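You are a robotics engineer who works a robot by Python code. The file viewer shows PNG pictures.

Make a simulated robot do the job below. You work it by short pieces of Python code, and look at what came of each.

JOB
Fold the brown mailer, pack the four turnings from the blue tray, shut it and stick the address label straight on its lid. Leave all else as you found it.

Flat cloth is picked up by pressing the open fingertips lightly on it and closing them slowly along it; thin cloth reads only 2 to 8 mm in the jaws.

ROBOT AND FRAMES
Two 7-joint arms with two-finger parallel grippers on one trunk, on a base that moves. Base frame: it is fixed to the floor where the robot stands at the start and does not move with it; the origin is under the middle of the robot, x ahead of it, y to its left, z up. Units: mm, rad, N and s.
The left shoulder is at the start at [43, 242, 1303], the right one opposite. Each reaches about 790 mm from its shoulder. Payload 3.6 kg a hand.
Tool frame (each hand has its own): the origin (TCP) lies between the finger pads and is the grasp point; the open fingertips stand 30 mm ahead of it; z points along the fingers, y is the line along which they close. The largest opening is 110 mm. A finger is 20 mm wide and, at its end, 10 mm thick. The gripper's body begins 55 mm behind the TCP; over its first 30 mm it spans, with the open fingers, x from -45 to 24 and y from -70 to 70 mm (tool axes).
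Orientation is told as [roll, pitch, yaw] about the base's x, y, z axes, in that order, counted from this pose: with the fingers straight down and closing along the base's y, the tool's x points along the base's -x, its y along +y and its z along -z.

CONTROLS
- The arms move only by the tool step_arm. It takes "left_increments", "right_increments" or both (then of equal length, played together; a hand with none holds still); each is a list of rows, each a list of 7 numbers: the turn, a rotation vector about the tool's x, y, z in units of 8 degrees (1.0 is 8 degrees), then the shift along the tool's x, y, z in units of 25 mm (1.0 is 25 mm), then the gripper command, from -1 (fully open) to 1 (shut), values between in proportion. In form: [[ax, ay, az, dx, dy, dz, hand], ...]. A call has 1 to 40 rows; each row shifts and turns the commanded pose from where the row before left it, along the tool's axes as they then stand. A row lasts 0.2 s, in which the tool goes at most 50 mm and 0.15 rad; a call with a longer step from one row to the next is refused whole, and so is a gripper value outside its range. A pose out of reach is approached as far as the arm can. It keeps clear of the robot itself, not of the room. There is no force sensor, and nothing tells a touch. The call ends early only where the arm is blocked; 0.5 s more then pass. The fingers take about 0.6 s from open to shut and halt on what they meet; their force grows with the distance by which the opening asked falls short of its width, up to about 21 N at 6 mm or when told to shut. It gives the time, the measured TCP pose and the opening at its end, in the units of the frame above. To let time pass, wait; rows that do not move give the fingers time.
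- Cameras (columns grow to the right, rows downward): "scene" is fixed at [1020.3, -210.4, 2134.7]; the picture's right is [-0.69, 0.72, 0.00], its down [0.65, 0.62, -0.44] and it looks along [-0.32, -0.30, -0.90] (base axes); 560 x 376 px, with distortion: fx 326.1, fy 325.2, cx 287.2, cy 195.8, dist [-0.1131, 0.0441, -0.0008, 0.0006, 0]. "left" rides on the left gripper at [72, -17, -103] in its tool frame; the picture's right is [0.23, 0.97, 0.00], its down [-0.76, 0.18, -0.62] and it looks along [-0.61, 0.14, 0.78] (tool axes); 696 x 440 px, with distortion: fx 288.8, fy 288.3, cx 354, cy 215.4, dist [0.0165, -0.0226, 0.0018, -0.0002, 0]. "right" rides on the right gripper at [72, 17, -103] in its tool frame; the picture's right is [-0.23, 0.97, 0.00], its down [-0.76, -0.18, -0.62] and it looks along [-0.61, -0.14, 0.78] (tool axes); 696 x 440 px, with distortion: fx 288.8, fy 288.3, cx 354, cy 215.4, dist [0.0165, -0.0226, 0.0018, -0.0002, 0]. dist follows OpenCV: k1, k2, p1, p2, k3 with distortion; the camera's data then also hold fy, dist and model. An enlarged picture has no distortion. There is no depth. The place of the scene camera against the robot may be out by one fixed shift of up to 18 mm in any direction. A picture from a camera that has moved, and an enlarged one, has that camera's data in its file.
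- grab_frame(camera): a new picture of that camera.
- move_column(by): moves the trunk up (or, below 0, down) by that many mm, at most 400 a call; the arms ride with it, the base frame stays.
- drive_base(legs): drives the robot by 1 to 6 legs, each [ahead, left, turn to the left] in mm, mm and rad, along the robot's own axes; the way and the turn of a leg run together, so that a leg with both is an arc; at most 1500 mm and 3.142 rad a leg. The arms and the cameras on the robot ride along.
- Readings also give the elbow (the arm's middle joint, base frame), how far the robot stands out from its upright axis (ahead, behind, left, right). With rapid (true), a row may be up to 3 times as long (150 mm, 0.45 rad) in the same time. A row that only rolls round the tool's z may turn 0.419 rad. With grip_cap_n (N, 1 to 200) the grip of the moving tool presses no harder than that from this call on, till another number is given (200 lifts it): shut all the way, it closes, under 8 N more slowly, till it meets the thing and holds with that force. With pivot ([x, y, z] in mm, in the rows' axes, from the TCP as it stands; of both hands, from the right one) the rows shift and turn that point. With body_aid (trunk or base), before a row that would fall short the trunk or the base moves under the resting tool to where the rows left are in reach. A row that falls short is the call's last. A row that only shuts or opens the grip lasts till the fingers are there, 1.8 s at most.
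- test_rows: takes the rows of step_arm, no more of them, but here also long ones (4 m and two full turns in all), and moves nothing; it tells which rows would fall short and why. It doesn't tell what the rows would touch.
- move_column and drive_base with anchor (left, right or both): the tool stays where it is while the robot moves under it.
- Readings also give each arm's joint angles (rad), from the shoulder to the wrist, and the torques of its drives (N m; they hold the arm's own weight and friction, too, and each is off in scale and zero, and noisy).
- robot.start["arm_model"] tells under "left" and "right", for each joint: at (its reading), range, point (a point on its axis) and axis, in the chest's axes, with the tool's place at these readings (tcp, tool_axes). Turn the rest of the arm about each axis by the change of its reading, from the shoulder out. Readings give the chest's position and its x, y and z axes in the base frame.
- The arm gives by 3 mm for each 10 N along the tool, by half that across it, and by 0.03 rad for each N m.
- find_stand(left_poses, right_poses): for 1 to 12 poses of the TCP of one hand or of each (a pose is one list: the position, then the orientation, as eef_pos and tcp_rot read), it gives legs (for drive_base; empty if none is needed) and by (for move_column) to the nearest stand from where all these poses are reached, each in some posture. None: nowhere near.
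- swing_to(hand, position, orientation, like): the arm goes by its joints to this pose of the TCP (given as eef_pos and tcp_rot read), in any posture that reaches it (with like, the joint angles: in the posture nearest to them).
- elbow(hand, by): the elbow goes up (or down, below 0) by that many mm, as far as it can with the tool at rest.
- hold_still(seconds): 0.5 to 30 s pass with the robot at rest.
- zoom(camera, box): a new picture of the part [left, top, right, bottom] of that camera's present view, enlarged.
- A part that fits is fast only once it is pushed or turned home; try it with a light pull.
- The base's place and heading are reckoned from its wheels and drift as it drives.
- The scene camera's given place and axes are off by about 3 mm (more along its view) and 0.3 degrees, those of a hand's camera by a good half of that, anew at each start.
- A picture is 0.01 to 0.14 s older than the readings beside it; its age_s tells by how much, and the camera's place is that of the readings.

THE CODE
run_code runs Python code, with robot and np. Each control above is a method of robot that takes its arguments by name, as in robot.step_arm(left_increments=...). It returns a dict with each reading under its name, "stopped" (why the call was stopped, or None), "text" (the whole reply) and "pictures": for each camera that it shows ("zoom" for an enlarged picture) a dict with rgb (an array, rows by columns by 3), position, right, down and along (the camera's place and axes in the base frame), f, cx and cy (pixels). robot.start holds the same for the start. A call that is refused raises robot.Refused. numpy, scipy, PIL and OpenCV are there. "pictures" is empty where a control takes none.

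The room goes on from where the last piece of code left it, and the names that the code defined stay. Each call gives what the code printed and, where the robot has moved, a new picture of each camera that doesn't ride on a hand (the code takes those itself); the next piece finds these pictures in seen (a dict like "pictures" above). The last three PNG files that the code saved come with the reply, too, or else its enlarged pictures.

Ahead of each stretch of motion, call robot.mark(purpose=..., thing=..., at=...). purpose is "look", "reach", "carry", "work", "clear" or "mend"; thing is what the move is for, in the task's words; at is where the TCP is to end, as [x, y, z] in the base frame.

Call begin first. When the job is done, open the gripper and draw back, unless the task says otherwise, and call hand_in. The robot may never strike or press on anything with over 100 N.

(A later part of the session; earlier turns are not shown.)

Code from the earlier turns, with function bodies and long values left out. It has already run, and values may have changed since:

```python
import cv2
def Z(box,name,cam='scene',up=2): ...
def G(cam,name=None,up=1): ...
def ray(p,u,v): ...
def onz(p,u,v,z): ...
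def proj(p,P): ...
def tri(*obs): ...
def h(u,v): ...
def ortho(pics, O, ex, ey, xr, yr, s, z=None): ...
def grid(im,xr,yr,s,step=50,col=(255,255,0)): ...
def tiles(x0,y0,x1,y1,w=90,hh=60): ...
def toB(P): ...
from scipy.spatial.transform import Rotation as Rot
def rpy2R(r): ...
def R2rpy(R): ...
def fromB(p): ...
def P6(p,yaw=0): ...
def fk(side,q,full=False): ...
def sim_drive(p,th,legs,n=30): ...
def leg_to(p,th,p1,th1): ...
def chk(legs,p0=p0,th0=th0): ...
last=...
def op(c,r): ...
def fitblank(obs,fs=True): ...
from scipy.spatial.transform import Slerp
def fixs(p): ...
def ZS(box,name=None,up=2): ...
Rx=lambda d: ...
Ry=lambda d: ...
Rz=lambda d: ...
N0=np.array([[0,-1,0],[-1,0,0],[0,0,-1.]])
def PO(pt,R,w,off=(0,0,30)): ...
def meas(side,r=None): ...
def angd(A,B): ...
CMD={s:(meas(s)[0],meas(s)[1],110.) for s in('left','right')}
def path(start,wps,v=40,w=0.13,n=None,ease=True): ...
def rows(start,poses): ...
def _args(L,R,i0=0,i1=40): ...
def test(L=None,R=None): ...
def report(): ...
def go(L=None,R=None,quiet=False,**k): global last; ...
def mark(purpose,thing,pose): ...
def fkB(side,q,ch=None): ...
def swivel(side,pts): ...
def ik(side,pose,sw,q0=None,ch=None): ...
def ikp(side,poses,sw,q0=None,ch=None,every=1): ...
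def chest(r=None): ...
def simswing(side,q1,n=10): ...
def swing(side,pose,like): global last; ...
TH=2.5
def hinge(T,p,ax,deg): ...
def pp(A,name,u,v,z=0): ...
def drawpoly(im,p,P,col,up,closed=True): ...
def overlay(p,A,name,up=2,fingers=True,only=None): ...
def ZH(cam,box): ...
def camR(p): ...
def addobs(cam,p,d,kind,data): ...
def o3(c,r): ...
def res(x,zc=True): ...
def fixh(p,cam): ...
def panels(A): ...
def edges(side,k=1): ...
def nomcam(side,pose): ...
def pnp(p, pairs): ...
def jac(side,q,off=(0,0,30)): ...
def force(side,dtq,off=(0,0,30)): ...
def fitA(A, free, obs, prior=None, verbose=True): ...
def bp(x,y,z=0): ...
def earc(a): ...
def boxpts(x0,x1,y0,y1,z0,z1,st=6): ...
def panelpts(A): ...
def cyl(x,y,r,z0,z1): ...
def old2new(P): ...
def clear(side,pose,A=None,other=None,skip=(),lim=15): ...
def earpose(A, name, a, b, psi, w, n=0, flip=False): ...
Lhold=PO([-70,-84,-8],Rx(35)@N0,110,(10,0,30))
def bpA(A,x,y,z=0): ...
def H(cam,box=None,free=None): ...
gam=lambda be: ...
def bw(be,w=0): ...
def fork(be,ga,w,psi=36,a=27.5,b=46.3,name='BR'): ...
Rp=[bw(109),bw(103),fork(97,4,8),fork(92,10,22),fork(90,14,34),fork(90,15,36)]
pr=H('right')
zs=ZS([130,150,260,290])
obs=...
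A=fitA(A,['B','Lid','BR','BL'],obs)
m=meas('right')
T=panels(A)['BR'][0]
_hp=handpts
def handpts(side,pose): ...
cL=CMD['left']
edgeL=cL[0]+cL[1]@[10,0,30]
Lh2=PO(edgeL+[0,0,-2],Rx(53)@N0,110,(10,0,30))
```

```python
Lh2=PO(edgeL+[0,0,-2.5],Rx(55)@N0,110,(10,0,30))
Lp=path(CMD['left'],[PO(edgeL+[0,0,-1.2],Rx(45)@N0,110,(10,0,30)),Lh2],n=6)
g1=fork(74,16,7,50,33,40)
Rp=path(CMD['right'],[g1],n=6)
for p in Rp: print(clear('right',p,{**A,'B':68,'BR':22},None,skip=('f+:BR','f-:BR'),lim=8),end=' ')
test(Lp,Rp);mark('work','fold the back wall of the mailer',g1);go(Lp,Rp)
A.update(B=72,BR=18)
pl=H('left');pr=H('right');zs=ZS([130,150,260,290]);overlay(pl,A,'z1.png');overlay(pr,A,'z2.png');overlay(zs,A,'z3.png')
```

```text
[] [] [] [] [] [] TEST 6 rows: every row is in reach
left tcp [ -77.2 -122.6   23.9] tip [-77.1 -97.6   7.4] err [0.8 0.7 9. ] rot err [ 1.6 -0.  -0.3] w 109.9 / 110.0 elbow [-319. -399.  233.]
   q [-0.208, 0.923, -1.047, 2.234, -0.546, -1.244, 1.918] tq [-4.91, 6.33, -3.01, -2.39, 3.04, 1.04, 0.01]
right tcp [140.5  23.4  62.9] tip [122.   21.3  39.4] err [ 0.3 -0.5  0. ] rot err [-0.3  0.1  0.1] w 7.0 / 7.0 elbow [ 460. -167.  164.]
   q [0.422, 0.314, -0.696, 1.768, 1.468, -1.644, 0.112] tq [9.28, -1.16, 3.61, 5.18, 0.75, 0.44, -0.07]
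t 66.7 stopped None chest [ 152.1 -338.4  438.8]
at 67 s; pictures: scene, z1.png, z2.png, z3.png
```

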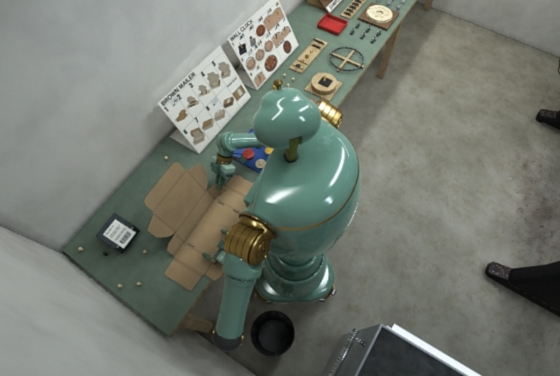

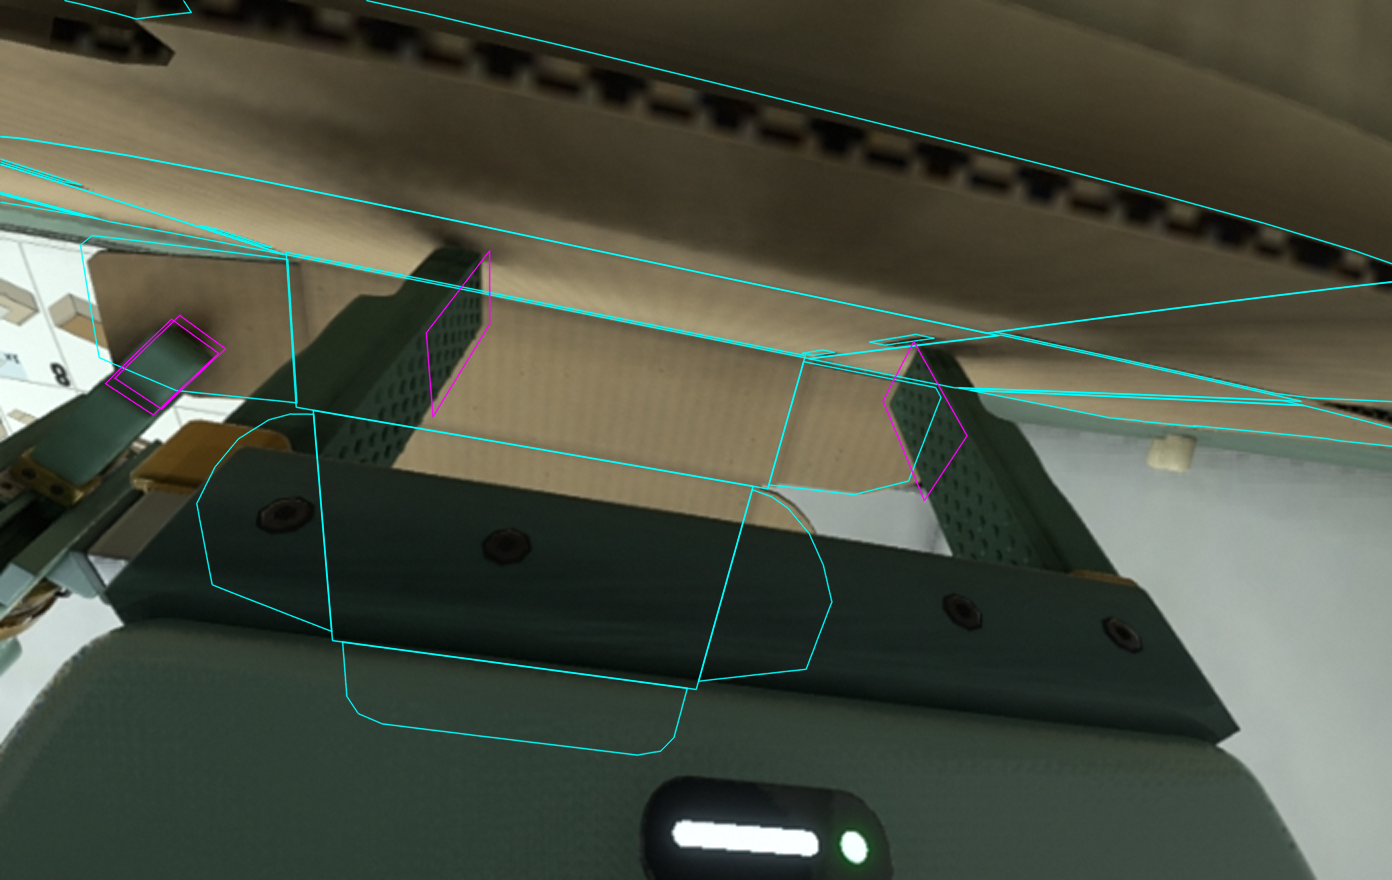

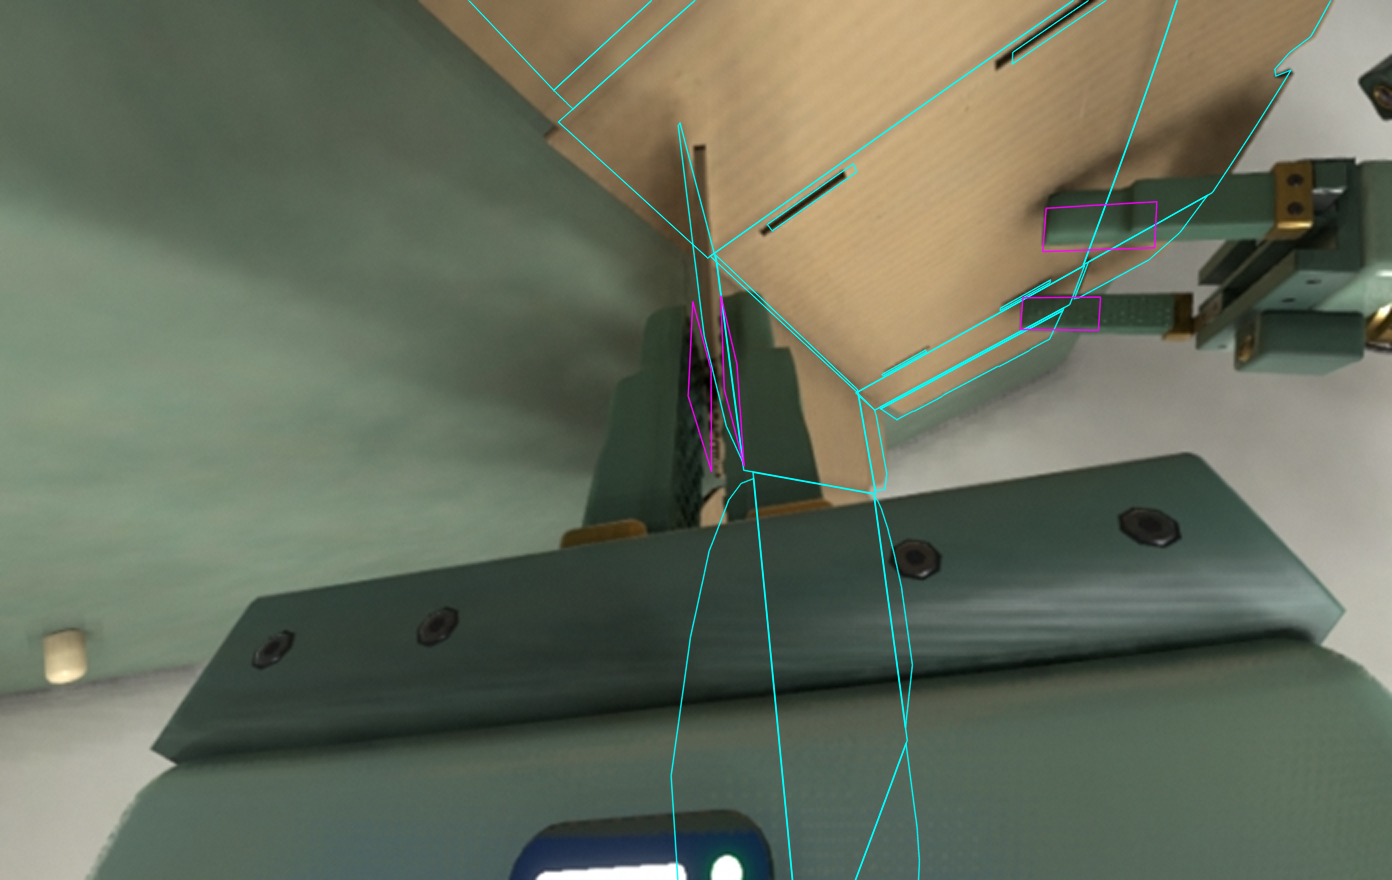

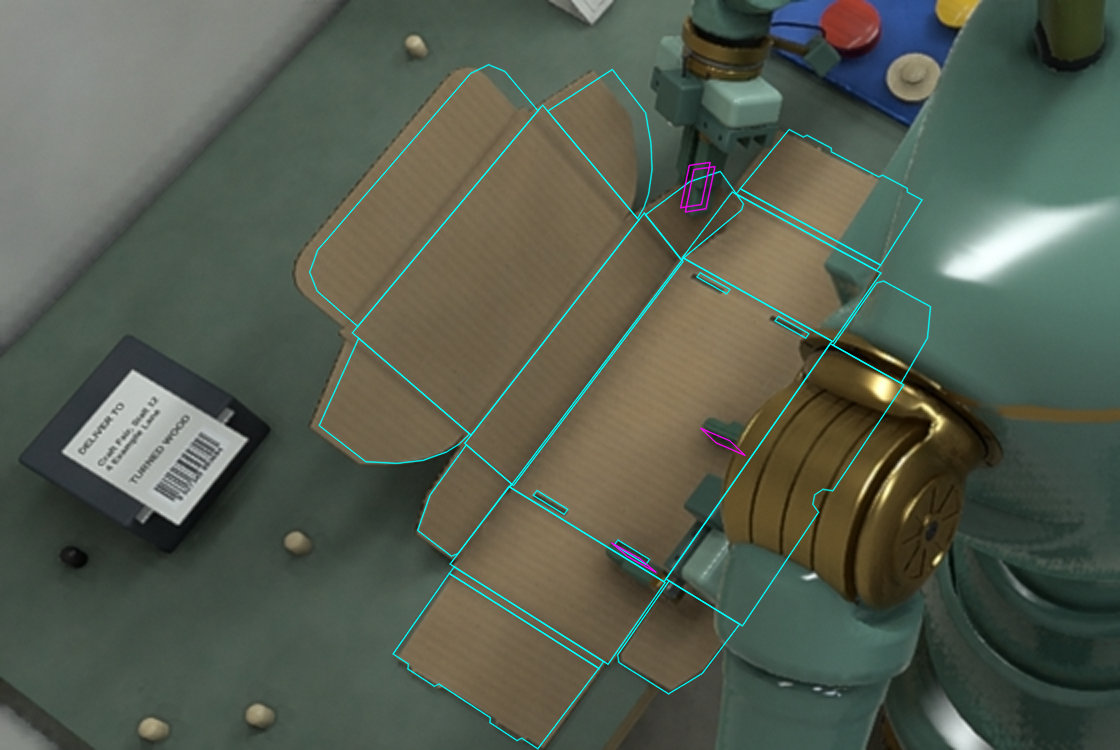

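```python
obs=[(pr,h(549,143),'SR',(185.8,74.8)),(pr,h(761,234),'floor',(108.3,54)),(pr,h(845,175),'floor',(108.3,24)),(pr,h(996,67),'floor',(108.3,-24)),(pr,h(1290,70),'F',(-10,-144.3)),
     (zs,h(694,274),'floor',(108.3,54)),(zs,h(724,291),'floor',(108.3,24)),(zs,h(534,494),'floor',(-108.3,54)),(zs,h(564,512),'floor',(-108.3,24)),
     (zs,h(338,333),'Lid',(-104.5,288)),(zs,h(309,424),'LL',(-165,259.5)),(zs,h(591,71),'LR',(165,259.5)),(pr,h(700,146),'BR',(176.5,76.7,-1.25))]
A=fitA(A,['x','y','yaw','B','BR'],obs)
T=panels(A)['BR'][0];m=meas('right');loc=np.linalg.inv(T)@np.r_[m[0]+m[1]@[0,0,30],1];print('a,b,n',loc[0]-112.9,loc[1]-74.4,loc[2]+1.25)
```

```text
{'x': -21.0, 'y': -58.7, 'yaw': 3.3, 'B': 68.4, 'BR': 25.7} res [-0.   0.2  0.1 -0.5  0.1  0.7 -0.3  0.3  0.5 -0.2 -0.6  0.7  0.3 -0.1 -0.7 -0.6  0.5  0.1  0.   0.7  0.3 -0.8 -0.4 -0.2 -0.3 -1.3 -0.6  0.3  0.7  0.4 -1.5  0.1 -0.   3.5  0.   1.3  0.1 -0.1 -0.2]
a,b,n 38.661808660384935 37.17949576046006 0.8737518898321355
at 67 s; pictures: none, as the robot has not moved
```

```python
gam=lambda be:float(np.interp(be,[70,80,92,105,125,145],[22,14,4,0,-2,-3]))
def bw(be,w=0): return fork(be,gam(be),w,50,35,39)
Rp=[bw(70,7),bw(70,7),bw(70,0),bw(70,0)]
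go(R=Rp,quiet=True);print(meas('right')[0]-CMD['right'][0],last['right_gripper_width'])
Rp=[bw(be) for be in(73,78,84,90,96,103,110,117,124,130,135,138,140)]
for be in(120,140): B={**A,'B':be,'BR':gam(be),'Lid':3};print(clear('right',bw(be),B,CMD['left'],skip=('f+:BR','f-:BR'),lim=15),clear('left',meas('left'),B,skip=('floor','SL','F','FL'),lim=30))
test(None,Rp)
if np.linalg.norm(meas('right')[0]-CMD['right'][0])<3.5:
    mark('work','fold the back wall of the mailer',Rp[-1]);go(R=Rp)
    A.update(B=140,BR=-3,Lid=2)
    pl=H('left');pr=H('right');zs=ZS([130,150,260,290]);overlay(pl,A,'z1.png');overlay(pr,A,'z2.png');overlay(zs,A,'z3.png')
```

```text
[ 1.11570068 -0.05740779 -0.55108757] 2.5
['body-LR 8'] ['f+-table 2.6', 'f--table 2.6']
['f+-SR 14', 'body-LR 8'] ['f+-table 2.6', 'f--table 2.6', 'body-Lid 19', 'body-Tuck 20', 'body-LL 30', 'wrist-Tuck 23']
TEST 13 rows: every row is in reach
left tcp [ -76.8 -122.6   23.9] tip [-76.7 -97.6   7.3] err [1.2 0.7 9. ] rot err [ 1.4 -0.  -0.3] w 109.9 / 110.0 elbow [-319. -399.  233.]
   q [-0.208, 0.925, -1.049, 2.238, -0.545, -1.244, 1.916] tq [-5.6, 6.42, -2.73, -1.95, 2.97, 0.86, 0.02]
right tcp [146.4 -19.1  40.8] tip [126.4  -3.4  25. ] err [2.2 1.5 0.6] rot err [-0.7 -0.3 -0.2] w 2.9 / 0.0 elbow [ 493. -305.  142.]
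   q [-0.061, 0.394, -0.726, 2.03, 0.426, -0.757, -0.929] tq [2.85, -2.41, -1.13, 8.24, 0.72, 1.46, -0.27]
t 70.7 stopped None chest [ 152.7 -337.6  438.8]
at 71 s; pictures: scene, z1.png, z2.png, z3.png
```

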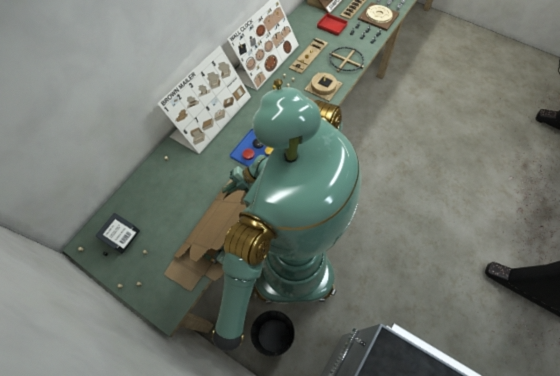

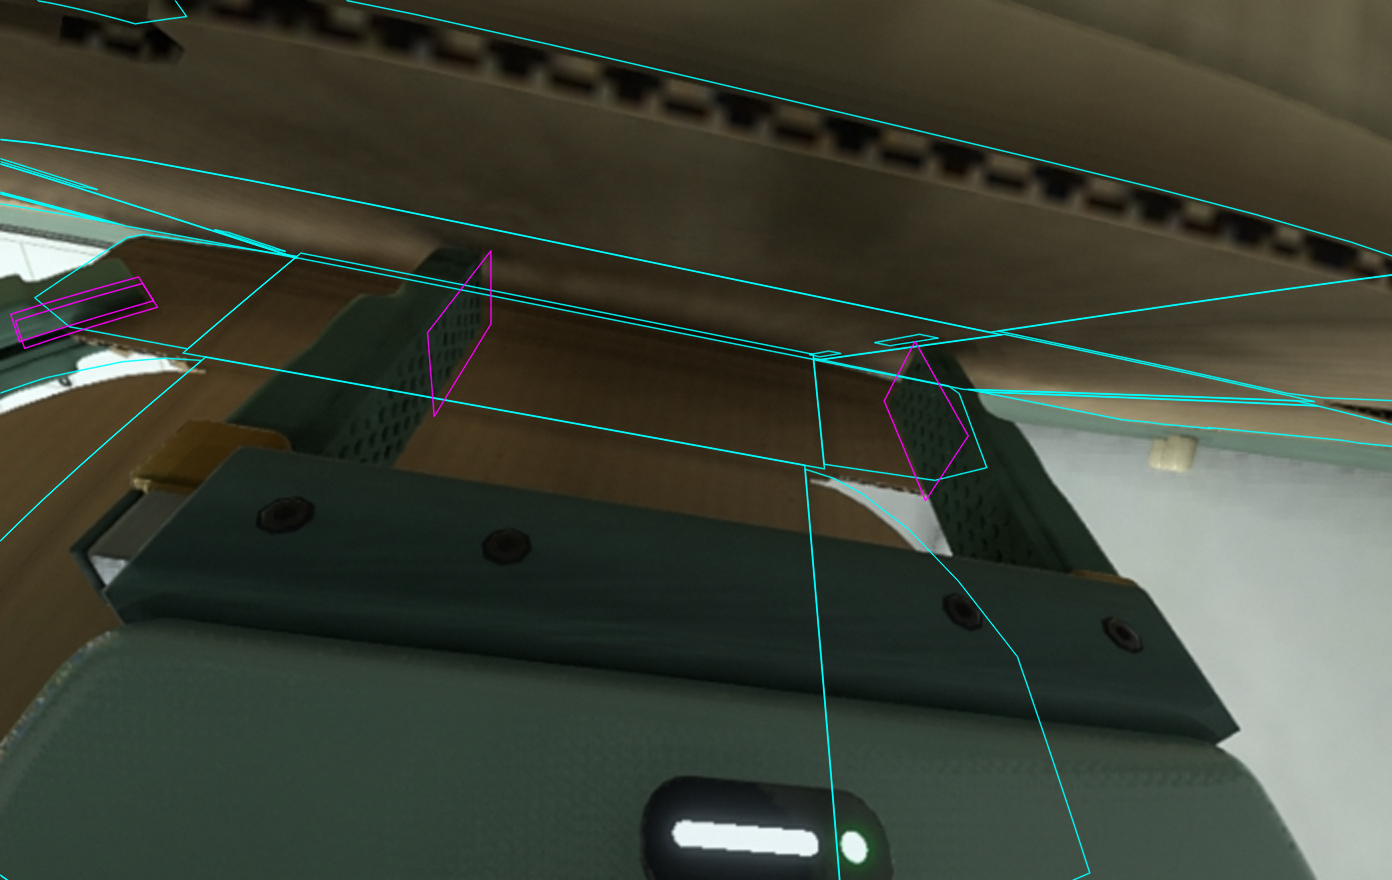

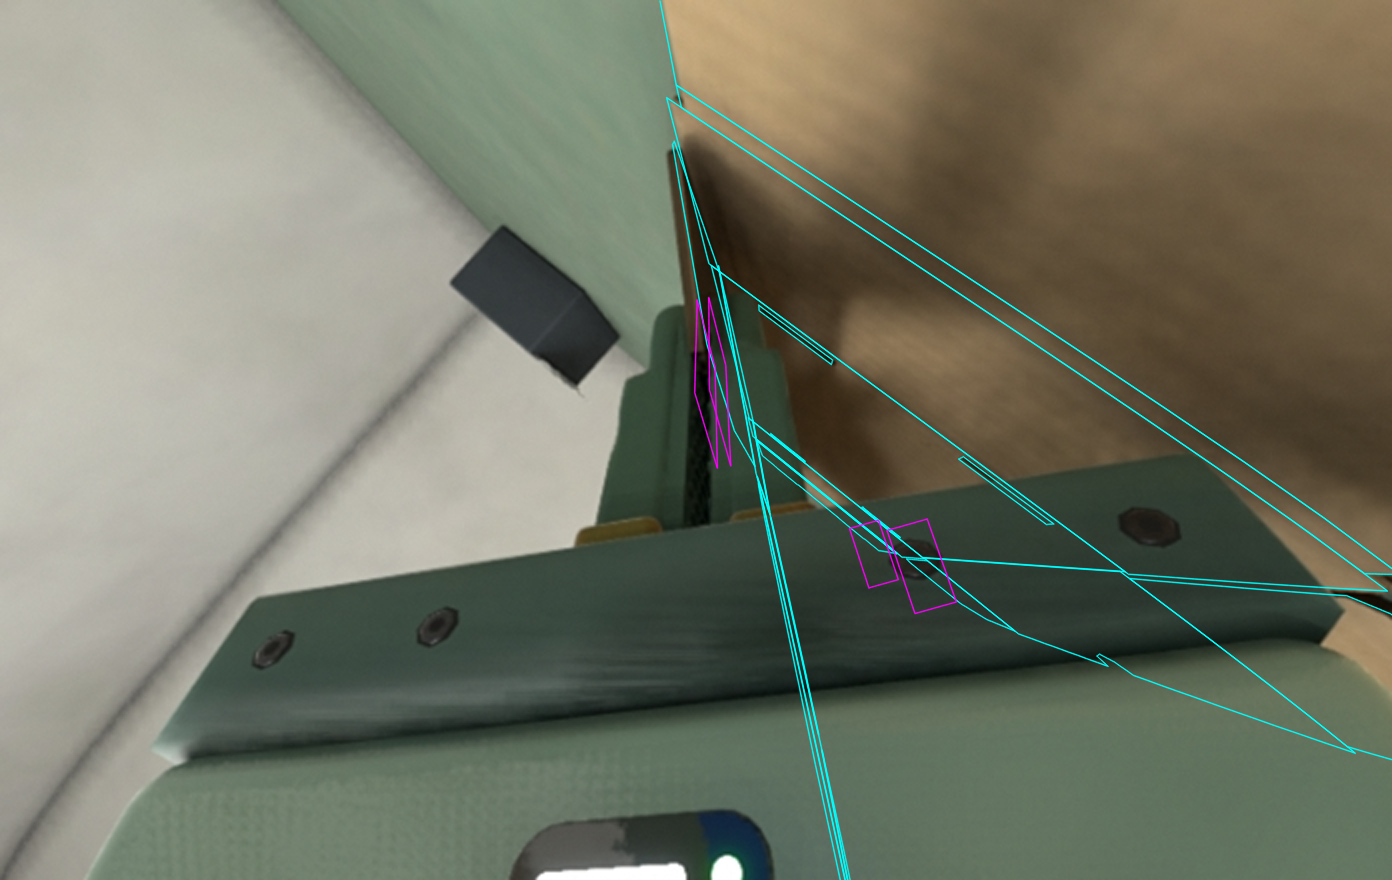

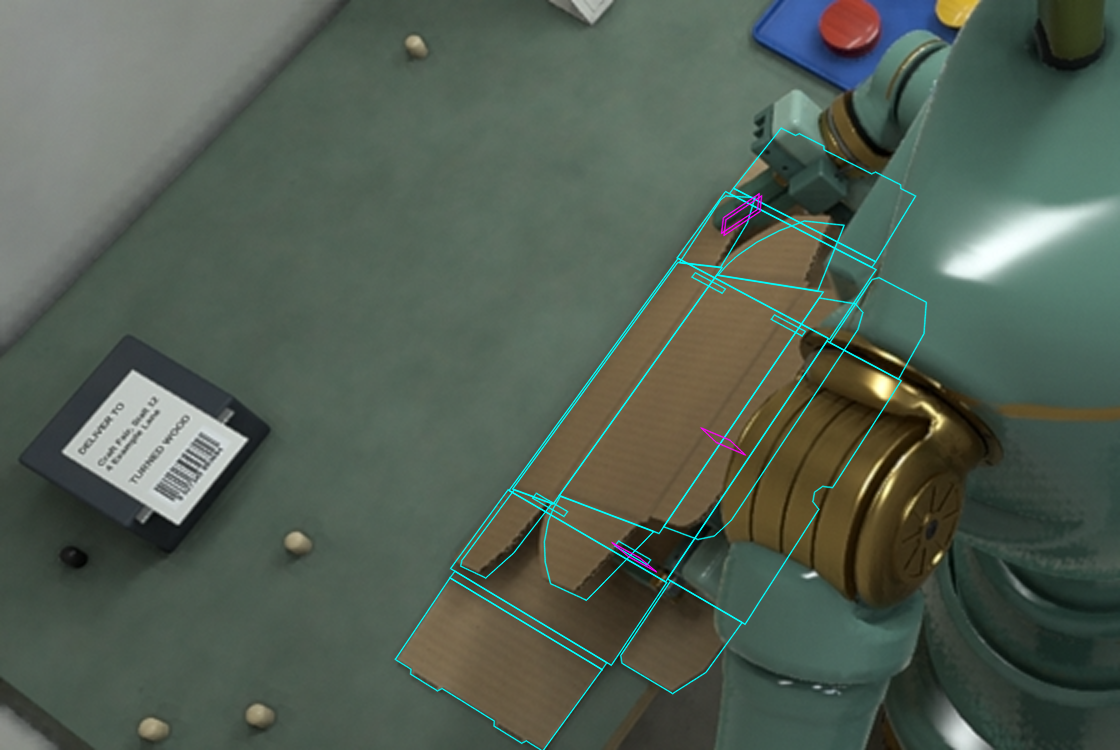

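```python
Rp=[fork(143,-6,0,50,35,39),fork(146,-9,0,50,35,39),fork(146,-9,0,50,35,39)]
print(clear('right',Rp[-1],{**A,'B':143,'BR':-9},CMD['left'],skip=('f+:BR','f-:BR'),lim=15),clear('left',meas('left'),{**A,'B':143,'Lid':3},skip=('floor','SL','F','FL'),lim=30))
go(R=Rp,quiet=True);zs0=ZS([130,150,260,290])
Rp=[bw(be) for be in(140,133,125,117,110,103)]+[fork(96,4,6,50,35,39),fork(91,9,16,50,35,39),fork(88,13,28,50,35,39),fork(87,14,32,50,35,39)]
go(R=Rp)
overlay(zs0,{**A,'B':141,'BR':-9},'z1.png',fingers=False)
A.update(B=88,BR=20,Lid=0)
pl=H('left');pr=H('right');zs=ZS([130,150,260,290]);overlay(pr,A,'z2.png');overlay(zs,A,'z3.png')
```

```text
['f+-SR 14', 'body-IR 15', 'body-LR 8'] ['f+-table 2.6', 'f--table 2.6', 'body-Lid 9', 'body-Tuck 9', 'body-LL 24', 'wrist-Tuck 10']
left tcp [ -77.5 -123.    23.9] tip [-77.4 -98.    7.3] err [0.5 0.4 9. ] rot err [ 1.4 -0.  -0.2] w 109.9 / 110.0 elbow [-319. -399.  233.]
   q [-0.209, 0.923, -1.047, 2.234, -0.546, -1.246, 1.918] tq [-5.13, 6.46, -2.77, -1.96, 2.98, 1.07, 0.0]
right tcp [141.3  13.6  60.3] tip [122.5  16.   37.1] err [ 0.8 -1.6 -0.6] rot err [ 0.2 -0.1  0. ] w 32.1 / 32.0 elbow [ 458. -202.  149.]
   q [0.297, 0.307, -0.661, 1.885, 1.243, -1.543, -0.082] tq [8.42, -0.54, 3.16, 5.66, 0.45, 0.5, 0.01]
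t 74.8 stopped None chest [ 151.7 -338.3  439.6]
at 75 s; pictures: scene, z1.png, z2.png, z3.png
```

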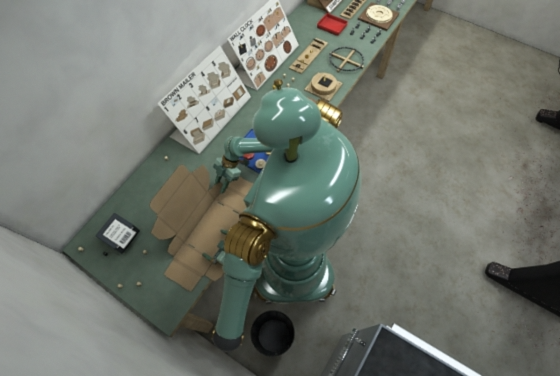

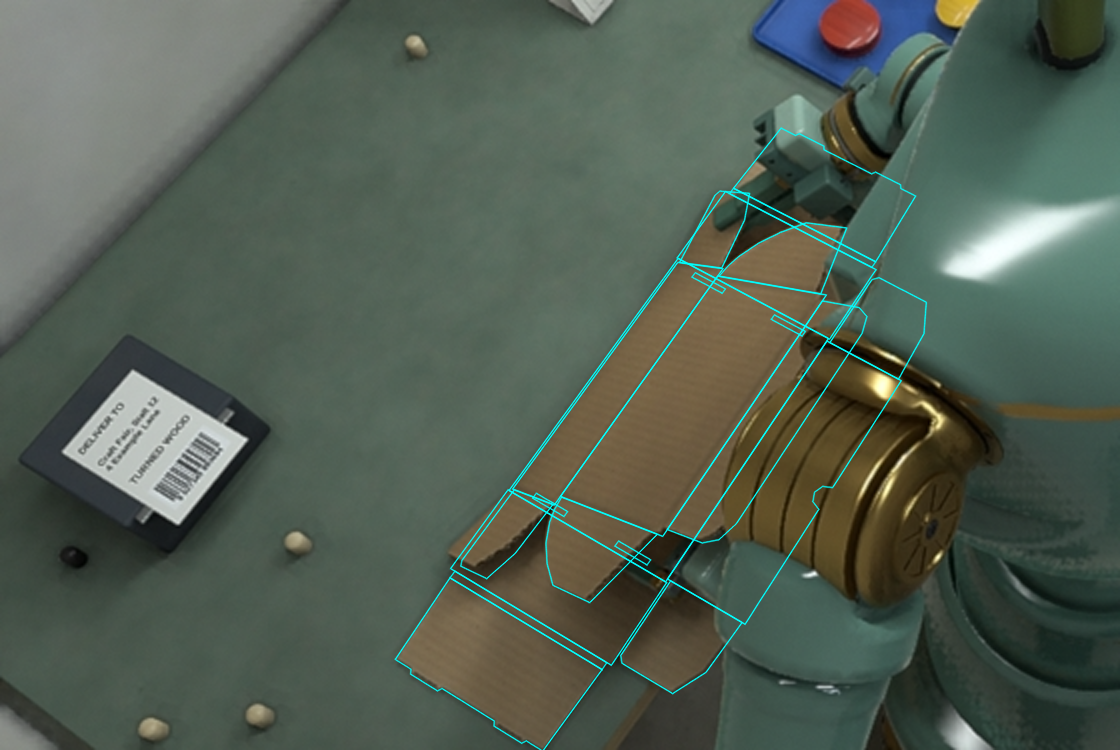

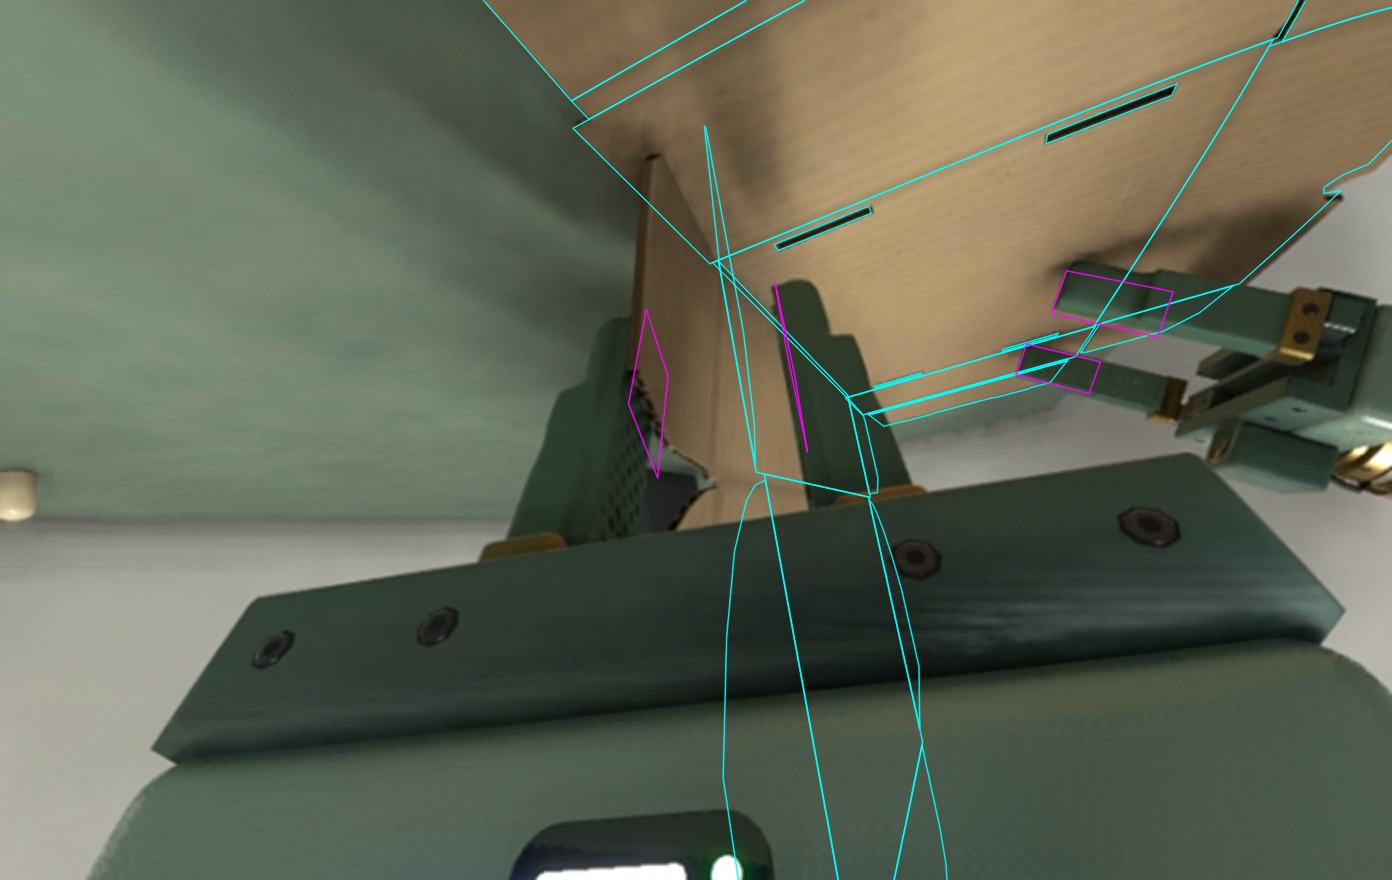

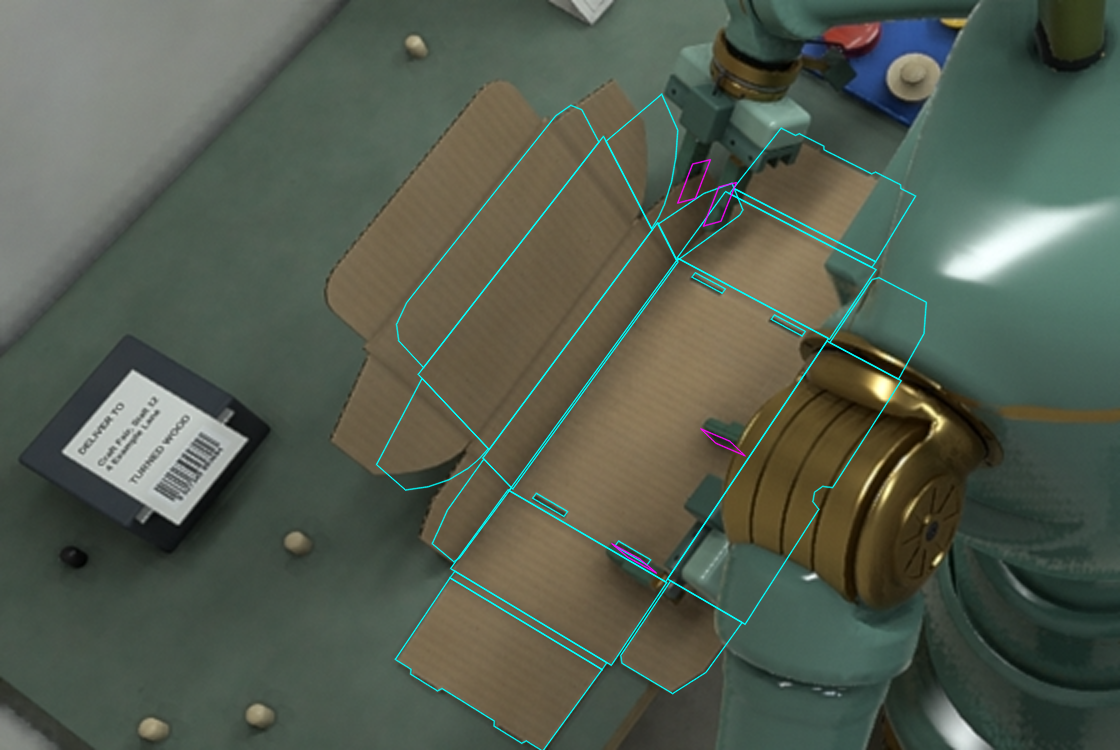

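```python
obs=[(zs,h(547,120),'Lid',(104.5,288)),(zs,h(365,353),'Lid',(-104.5,288)),(zs,h(611,80),'LR',(165,259.5)),(zs,h(330,438),'LL',(-165,259.5)),(zs,h(380,474),'LL',(-165,207.5)),(zs,h(469,444),'B',(-104.5,145)),(zs,h(640,217),'B',(104.5,145)),
     (pr,h(655,156),'BR',(176.5,76.7,-1.25)),(pr,h(634,373),'BR',(180.7,126.3,-1.25)),(pr,h(716,485),'B',(104.5,145,-1.25)),(zs,h(419,538),'BL',(-180.7,126.3))]
A=fitA(A,['B','Lid','BR','BL'],obs);overlay(zs,A,'z1.png');overlay(pr,A,'z2.png')
m=meas('right');T=panels(A)['BR'][0]
for k in(-1,):
  for xx in(-10,10):
    for zz in(30,0):
        loc=np.linalg.inv(T)@np.r_[m[0]+m[1]@[xx,k*m[2]/2,zz],1];print(k,xx,zz,np.round([loc[0]-112.9,loc[1]-74.4,loc[2]+1.25],1))
overlay(H('right',[270,130,410,280]),None,'z3.png',fingers=False)
```

```text
{'B': 76.2, 'Lid': -1.7, 'BR': 11.3, 'BL': -1.1} res [ 6.   0.2  2.   4.   2.5  2.   6.1 -2.   1.   0.2 -0.7 -0.4 -1.1  3.7  1.9  3.9 -0.7  0.1 -4.4  0.2 -1.1  0.9 -0.1 -1.1  0.2 -0.6 -1.1 -0.1 -0.6 -0.9  1.4  0.1  0.1]
-1 -10 30 [30.7 45.4 -5.1]
-1 -10 0 [50.8 67.1  0. ]
-1 10 30 [45.5 32.  -6.8]
-1 10 0 [65.6 53.7 -1.7]
at 75 s; pictures: z1.png, z2.png, z3.png
```

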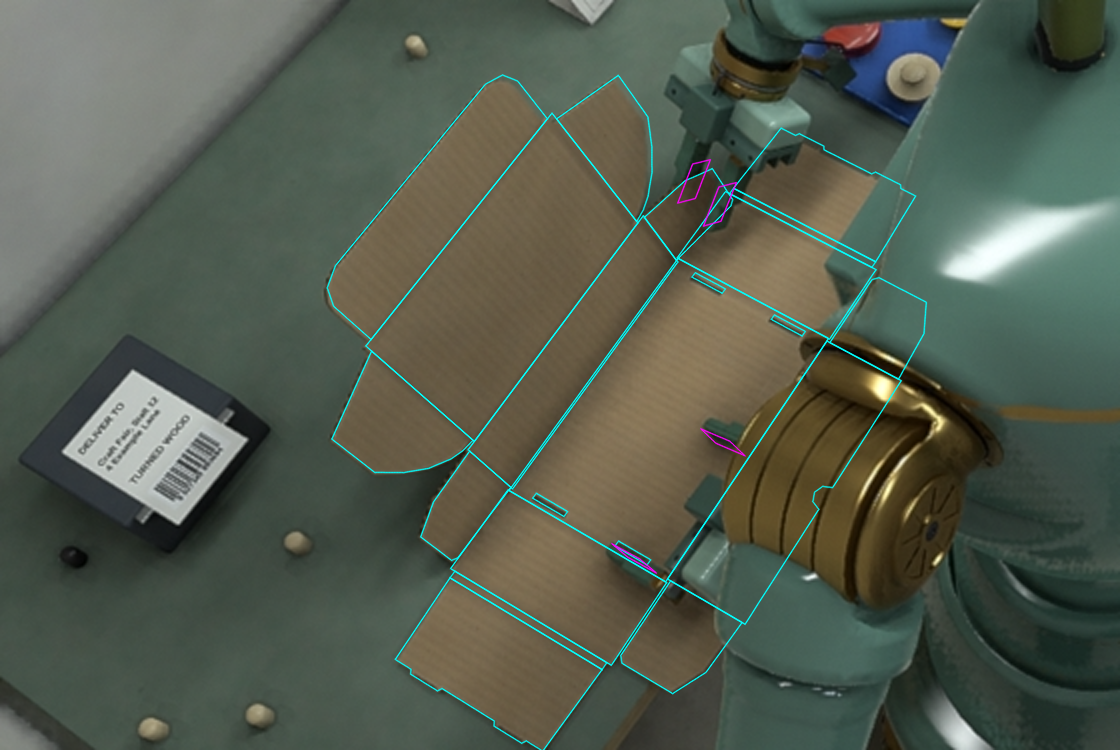

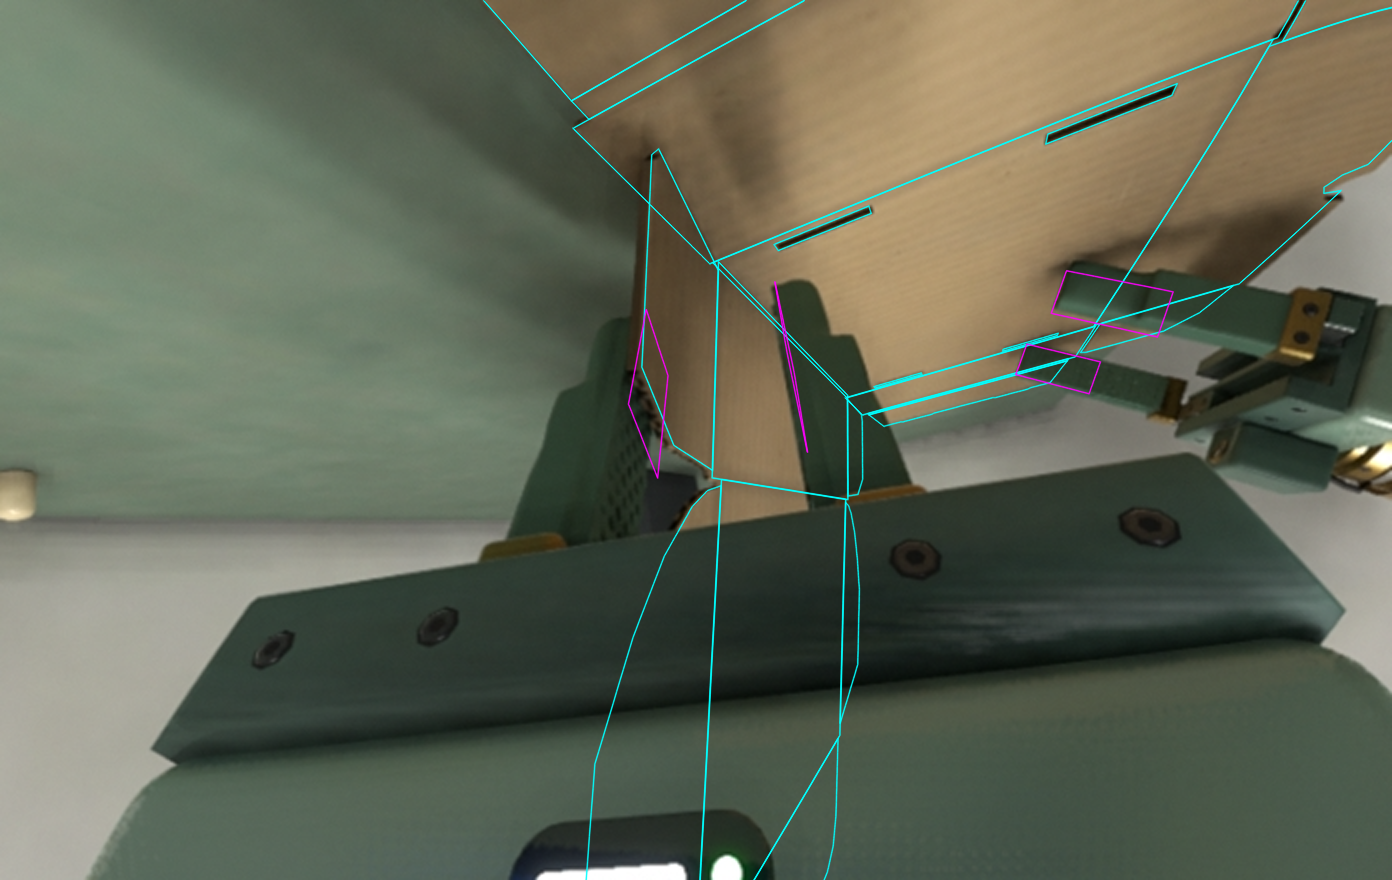

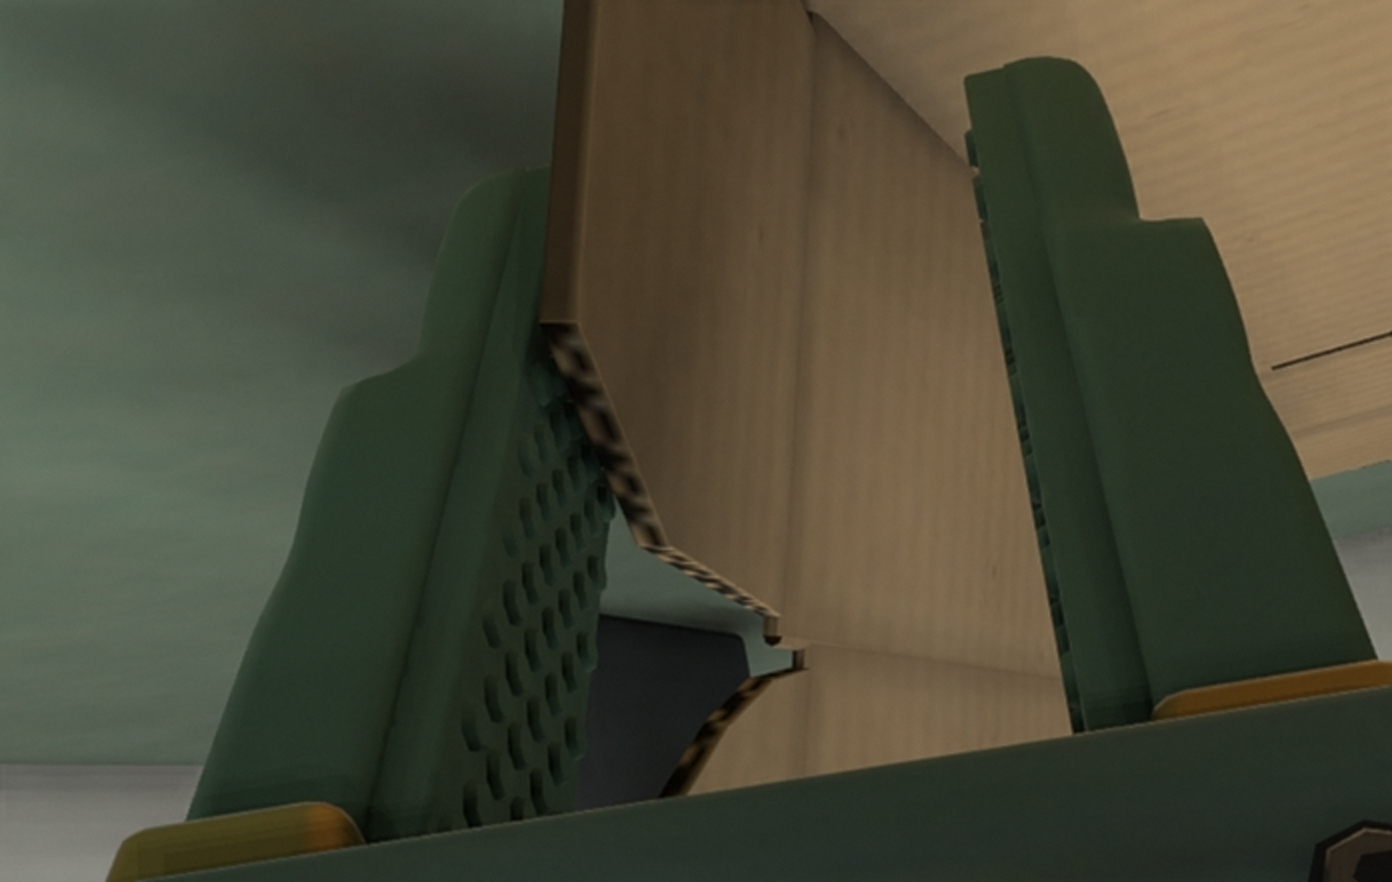

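```python
def fingerverts(w,ks):
    V=[]
    for k in ks:
        for z in np.arange(30,-56,-3.):
            t=10 if z>8 else 15
            V+=[(x,k*(w/2+y),z) for x in(-10,0,10) for y in(0,t)]
    return np.array(V,float)
def touch(A,name,uv,R,w,ks,side=-1,gap=0,ref=None):
    # put the fingertip(s) ks at flat coords uv of a panel, just touching its outer (side=-1) or inner (+1) face
    T,poly=panels(A)[name];Rl=T[:3,:3].T@R;V=fingerverts(w,ks)
    ref=np.array(ref if ref is not None else [0,np.mean([k*(w/2+5) for k in ks]),30.])
    L=(V-ref)@Rl.T+[uv[0],uv[1],0];P=np.array(poly,np.float32)
    ins=np.array([cv2.pointPolygonTest(P,(float(a),float(b)),True)>-1 for a,b,_ in L])
    if not ins.any(): ins[:]=V[:,2]==30
    n=(-TH-gap-L[ins,2].max()) if side<0 else (gap-L[ins,2].min())
    return PO((T@np.array([uv[0],uv[1],n,1]))[:3],R,w,ref)
def slerp(Ra,Rb,s): return Slerp([0,1],Rot.from_matrix([Ra,Rb]))(float(np.clip(s,0,1))).as_matrix()
def euv(name,a,b): return ((112.9+a)*(1 if name[1]=='R' else -1),(74.4+b)*(1 if name[0]=='B' else -1))
Rfin=Rz(A['yaw'])@Rx(28)@N0;Rs=CMD['right'][1]
Rp=[];st=[]
for ga in(16,26,37,48,59,70,81,92,104,116,128,140,151,160,165):
    be=float(np.interp(ga,[11,40,70,100,165],[77,84,80,73,69]));B={**A,'B':be,'BR':ga}
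    w=float(np.interp(ga,[11,60,120],[32,32,44]));b=float(np.interp(ga,[11,50,110],[36,22,15]));a=float(np.interp(ga,[11,60,110,165],[38,44,52,50]))
    p=touch(B,'BR',euv('BR',a,b),slerp(Rs,Rfin,(ga-16)/92),w,[-1]);Rp.append(p);st.append(B)
    print(ga,np.round(p[0]),clear('right',p,B,meas('left'),skip=('f-:BR',),lim=9))
test(None,Rp)
```

```text
16 [142.   7.  56.] []
26 [138.  -5.  55.] []
37 [132. -17.  52.] []
48 [125. -26.  50.] []
59 [116. -32.  50.] []
70 [105. -38.  51.] []
81 [ 92. -41.  53.] []
92 [ 78. -42.  55.] []
104 [ 62. -40.  55.] []
116 [ 49. -38.  55.] []
128 [ 39. -34.  54.] []
140 [ 30. -28.  52.] []
151 [ 23. -21.  50.] ['cam-otherhand 18']
160 [ 18. -15.  48.] []
165 [ 16. -11.  47.] []
TEST 15 rows: every row is in reach
at 75 s; pictures: scene
```

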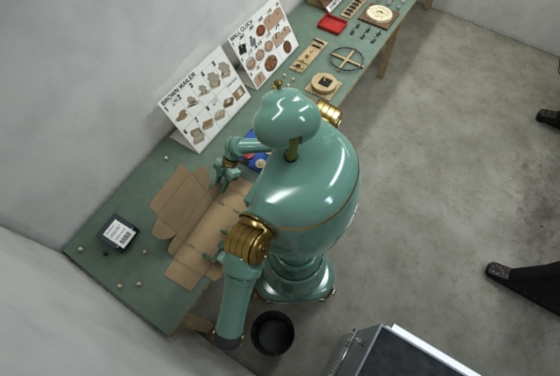

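```python
mark('work','fold the right back ear of the mailer',Rp[-1]);go(R=Rp+[Rp[-1]],quiet=True);print(meas('right')[0]-CMD['right'][0])
overlay(H('right'),st[-1],'z1.png');zs0=ZS([170,170,250,250]);overlay(zs0,st[-1],'z2.png')
back=[]
for ga in(150,130,110,92,78,68):
    B={**A,'B':75,'BR':ga};back.append(touch(B,'BR',euv('BR',52,float(np.interp(ga,[68,110],[24,16]))),Rfin,float(np.interp(ga,[68,130],[64,44])),[-1]))
go(R=back)
A.update(B=75,BR=85)
pr=H('right');zs=ZS([130,150,260,290]);overlay(pr,A,'z3.png')
```

```text
Traceback (most recent call last):
  File "code65", line 2, in <module>
    mark('work','fold the right back ear of the mailer',Rp[-1]);go(R=Rp+[Rp[-1]],quiet=True);print(meas('right')[0]-CMD['right'][0])
                                                                ~~^^^^^^^^^^^^^^^^^^^^^^^^^^
  File "code17", line 65, in go
    last=robot.step_arm(**kw,**k);CMD.update(end)
Refused: row 3 steps farther than a row can; nothing moved
at 75 s; pictures: scene
```

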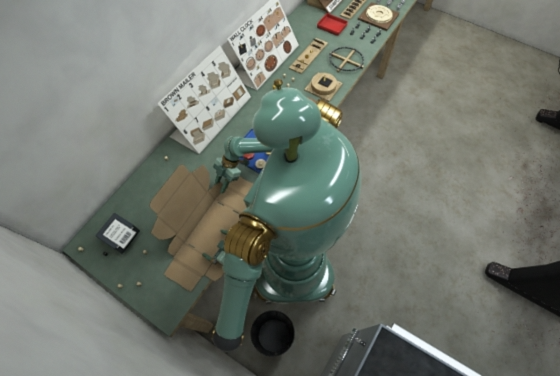

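```python
Rp2=path(CMD['right'],Rp,v=15,w=0.135);print(len(Rp2))
mark('work','fold the right back ear of the mailer',Rp[-1]);go(R=Rp2+[Rp2[-1]],quiet=True);print(meas('right')[0]-CMD['right'][0])
overlay(H('right'),st[-1],'z1.png');zs0=ZS([170,170,250,250]);overlay(zs0,st[-1],'z2.png')
back=[]
for ga in(150,130,110,92,78,68):
    B={**A,'B':75,'BR':ga};back.append(touch(B,'BR',euv('BR',52,float(np.interp(ga,[68,110],[24,16]))),Rfin,float(np.interp(ga,[68,130],[64,44])),[-1]))
go(R=path(CMD['right'],back,v=20))
A.update(B=75,BR=85)
pr=H('right');zs=ZS([130,150,260,290]);overlay(pr,A,'z3.png')
```

```text
16
[-0.01190931  0.41790953  0.15010437]
left tcp [ -77.5 -123.    23.9] tip [-77.4 -98.    7.3] err [0.5 0.4 9. ] rot err [ 1.4 -0.  -0.3] w 109.9 / 110.0 elbow [-319. -399.  233.]
   q [-0.209, 0.923, -1.047, 2.238, -0.545, -1.246, 1.916] tq [-5.06, 6.45, -2.78, -2.11, 3.02, 1.12, 0.01]
right tcp [ 85.  -27.9  60.6] tip [ 84.1 -13.9  34.1] err [-0.7 -0.3  1.5] rot err [-0.1  0.   0.3] w 64.5 / 64.0 elbow [ 364. -178.  147.]
   q [0.429, 0.026, -1.189, 1.843, 0.684, -2.225, 1.974] tq [6.72, -5.55, 3.12, 5.24, -0.34, -0.17, 0.01]
t 82.5 stopped None chest [ 151.8 -339.6  438.4]
at 82 s; pictures: scene, z1.png, z2.png, z3.png
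```

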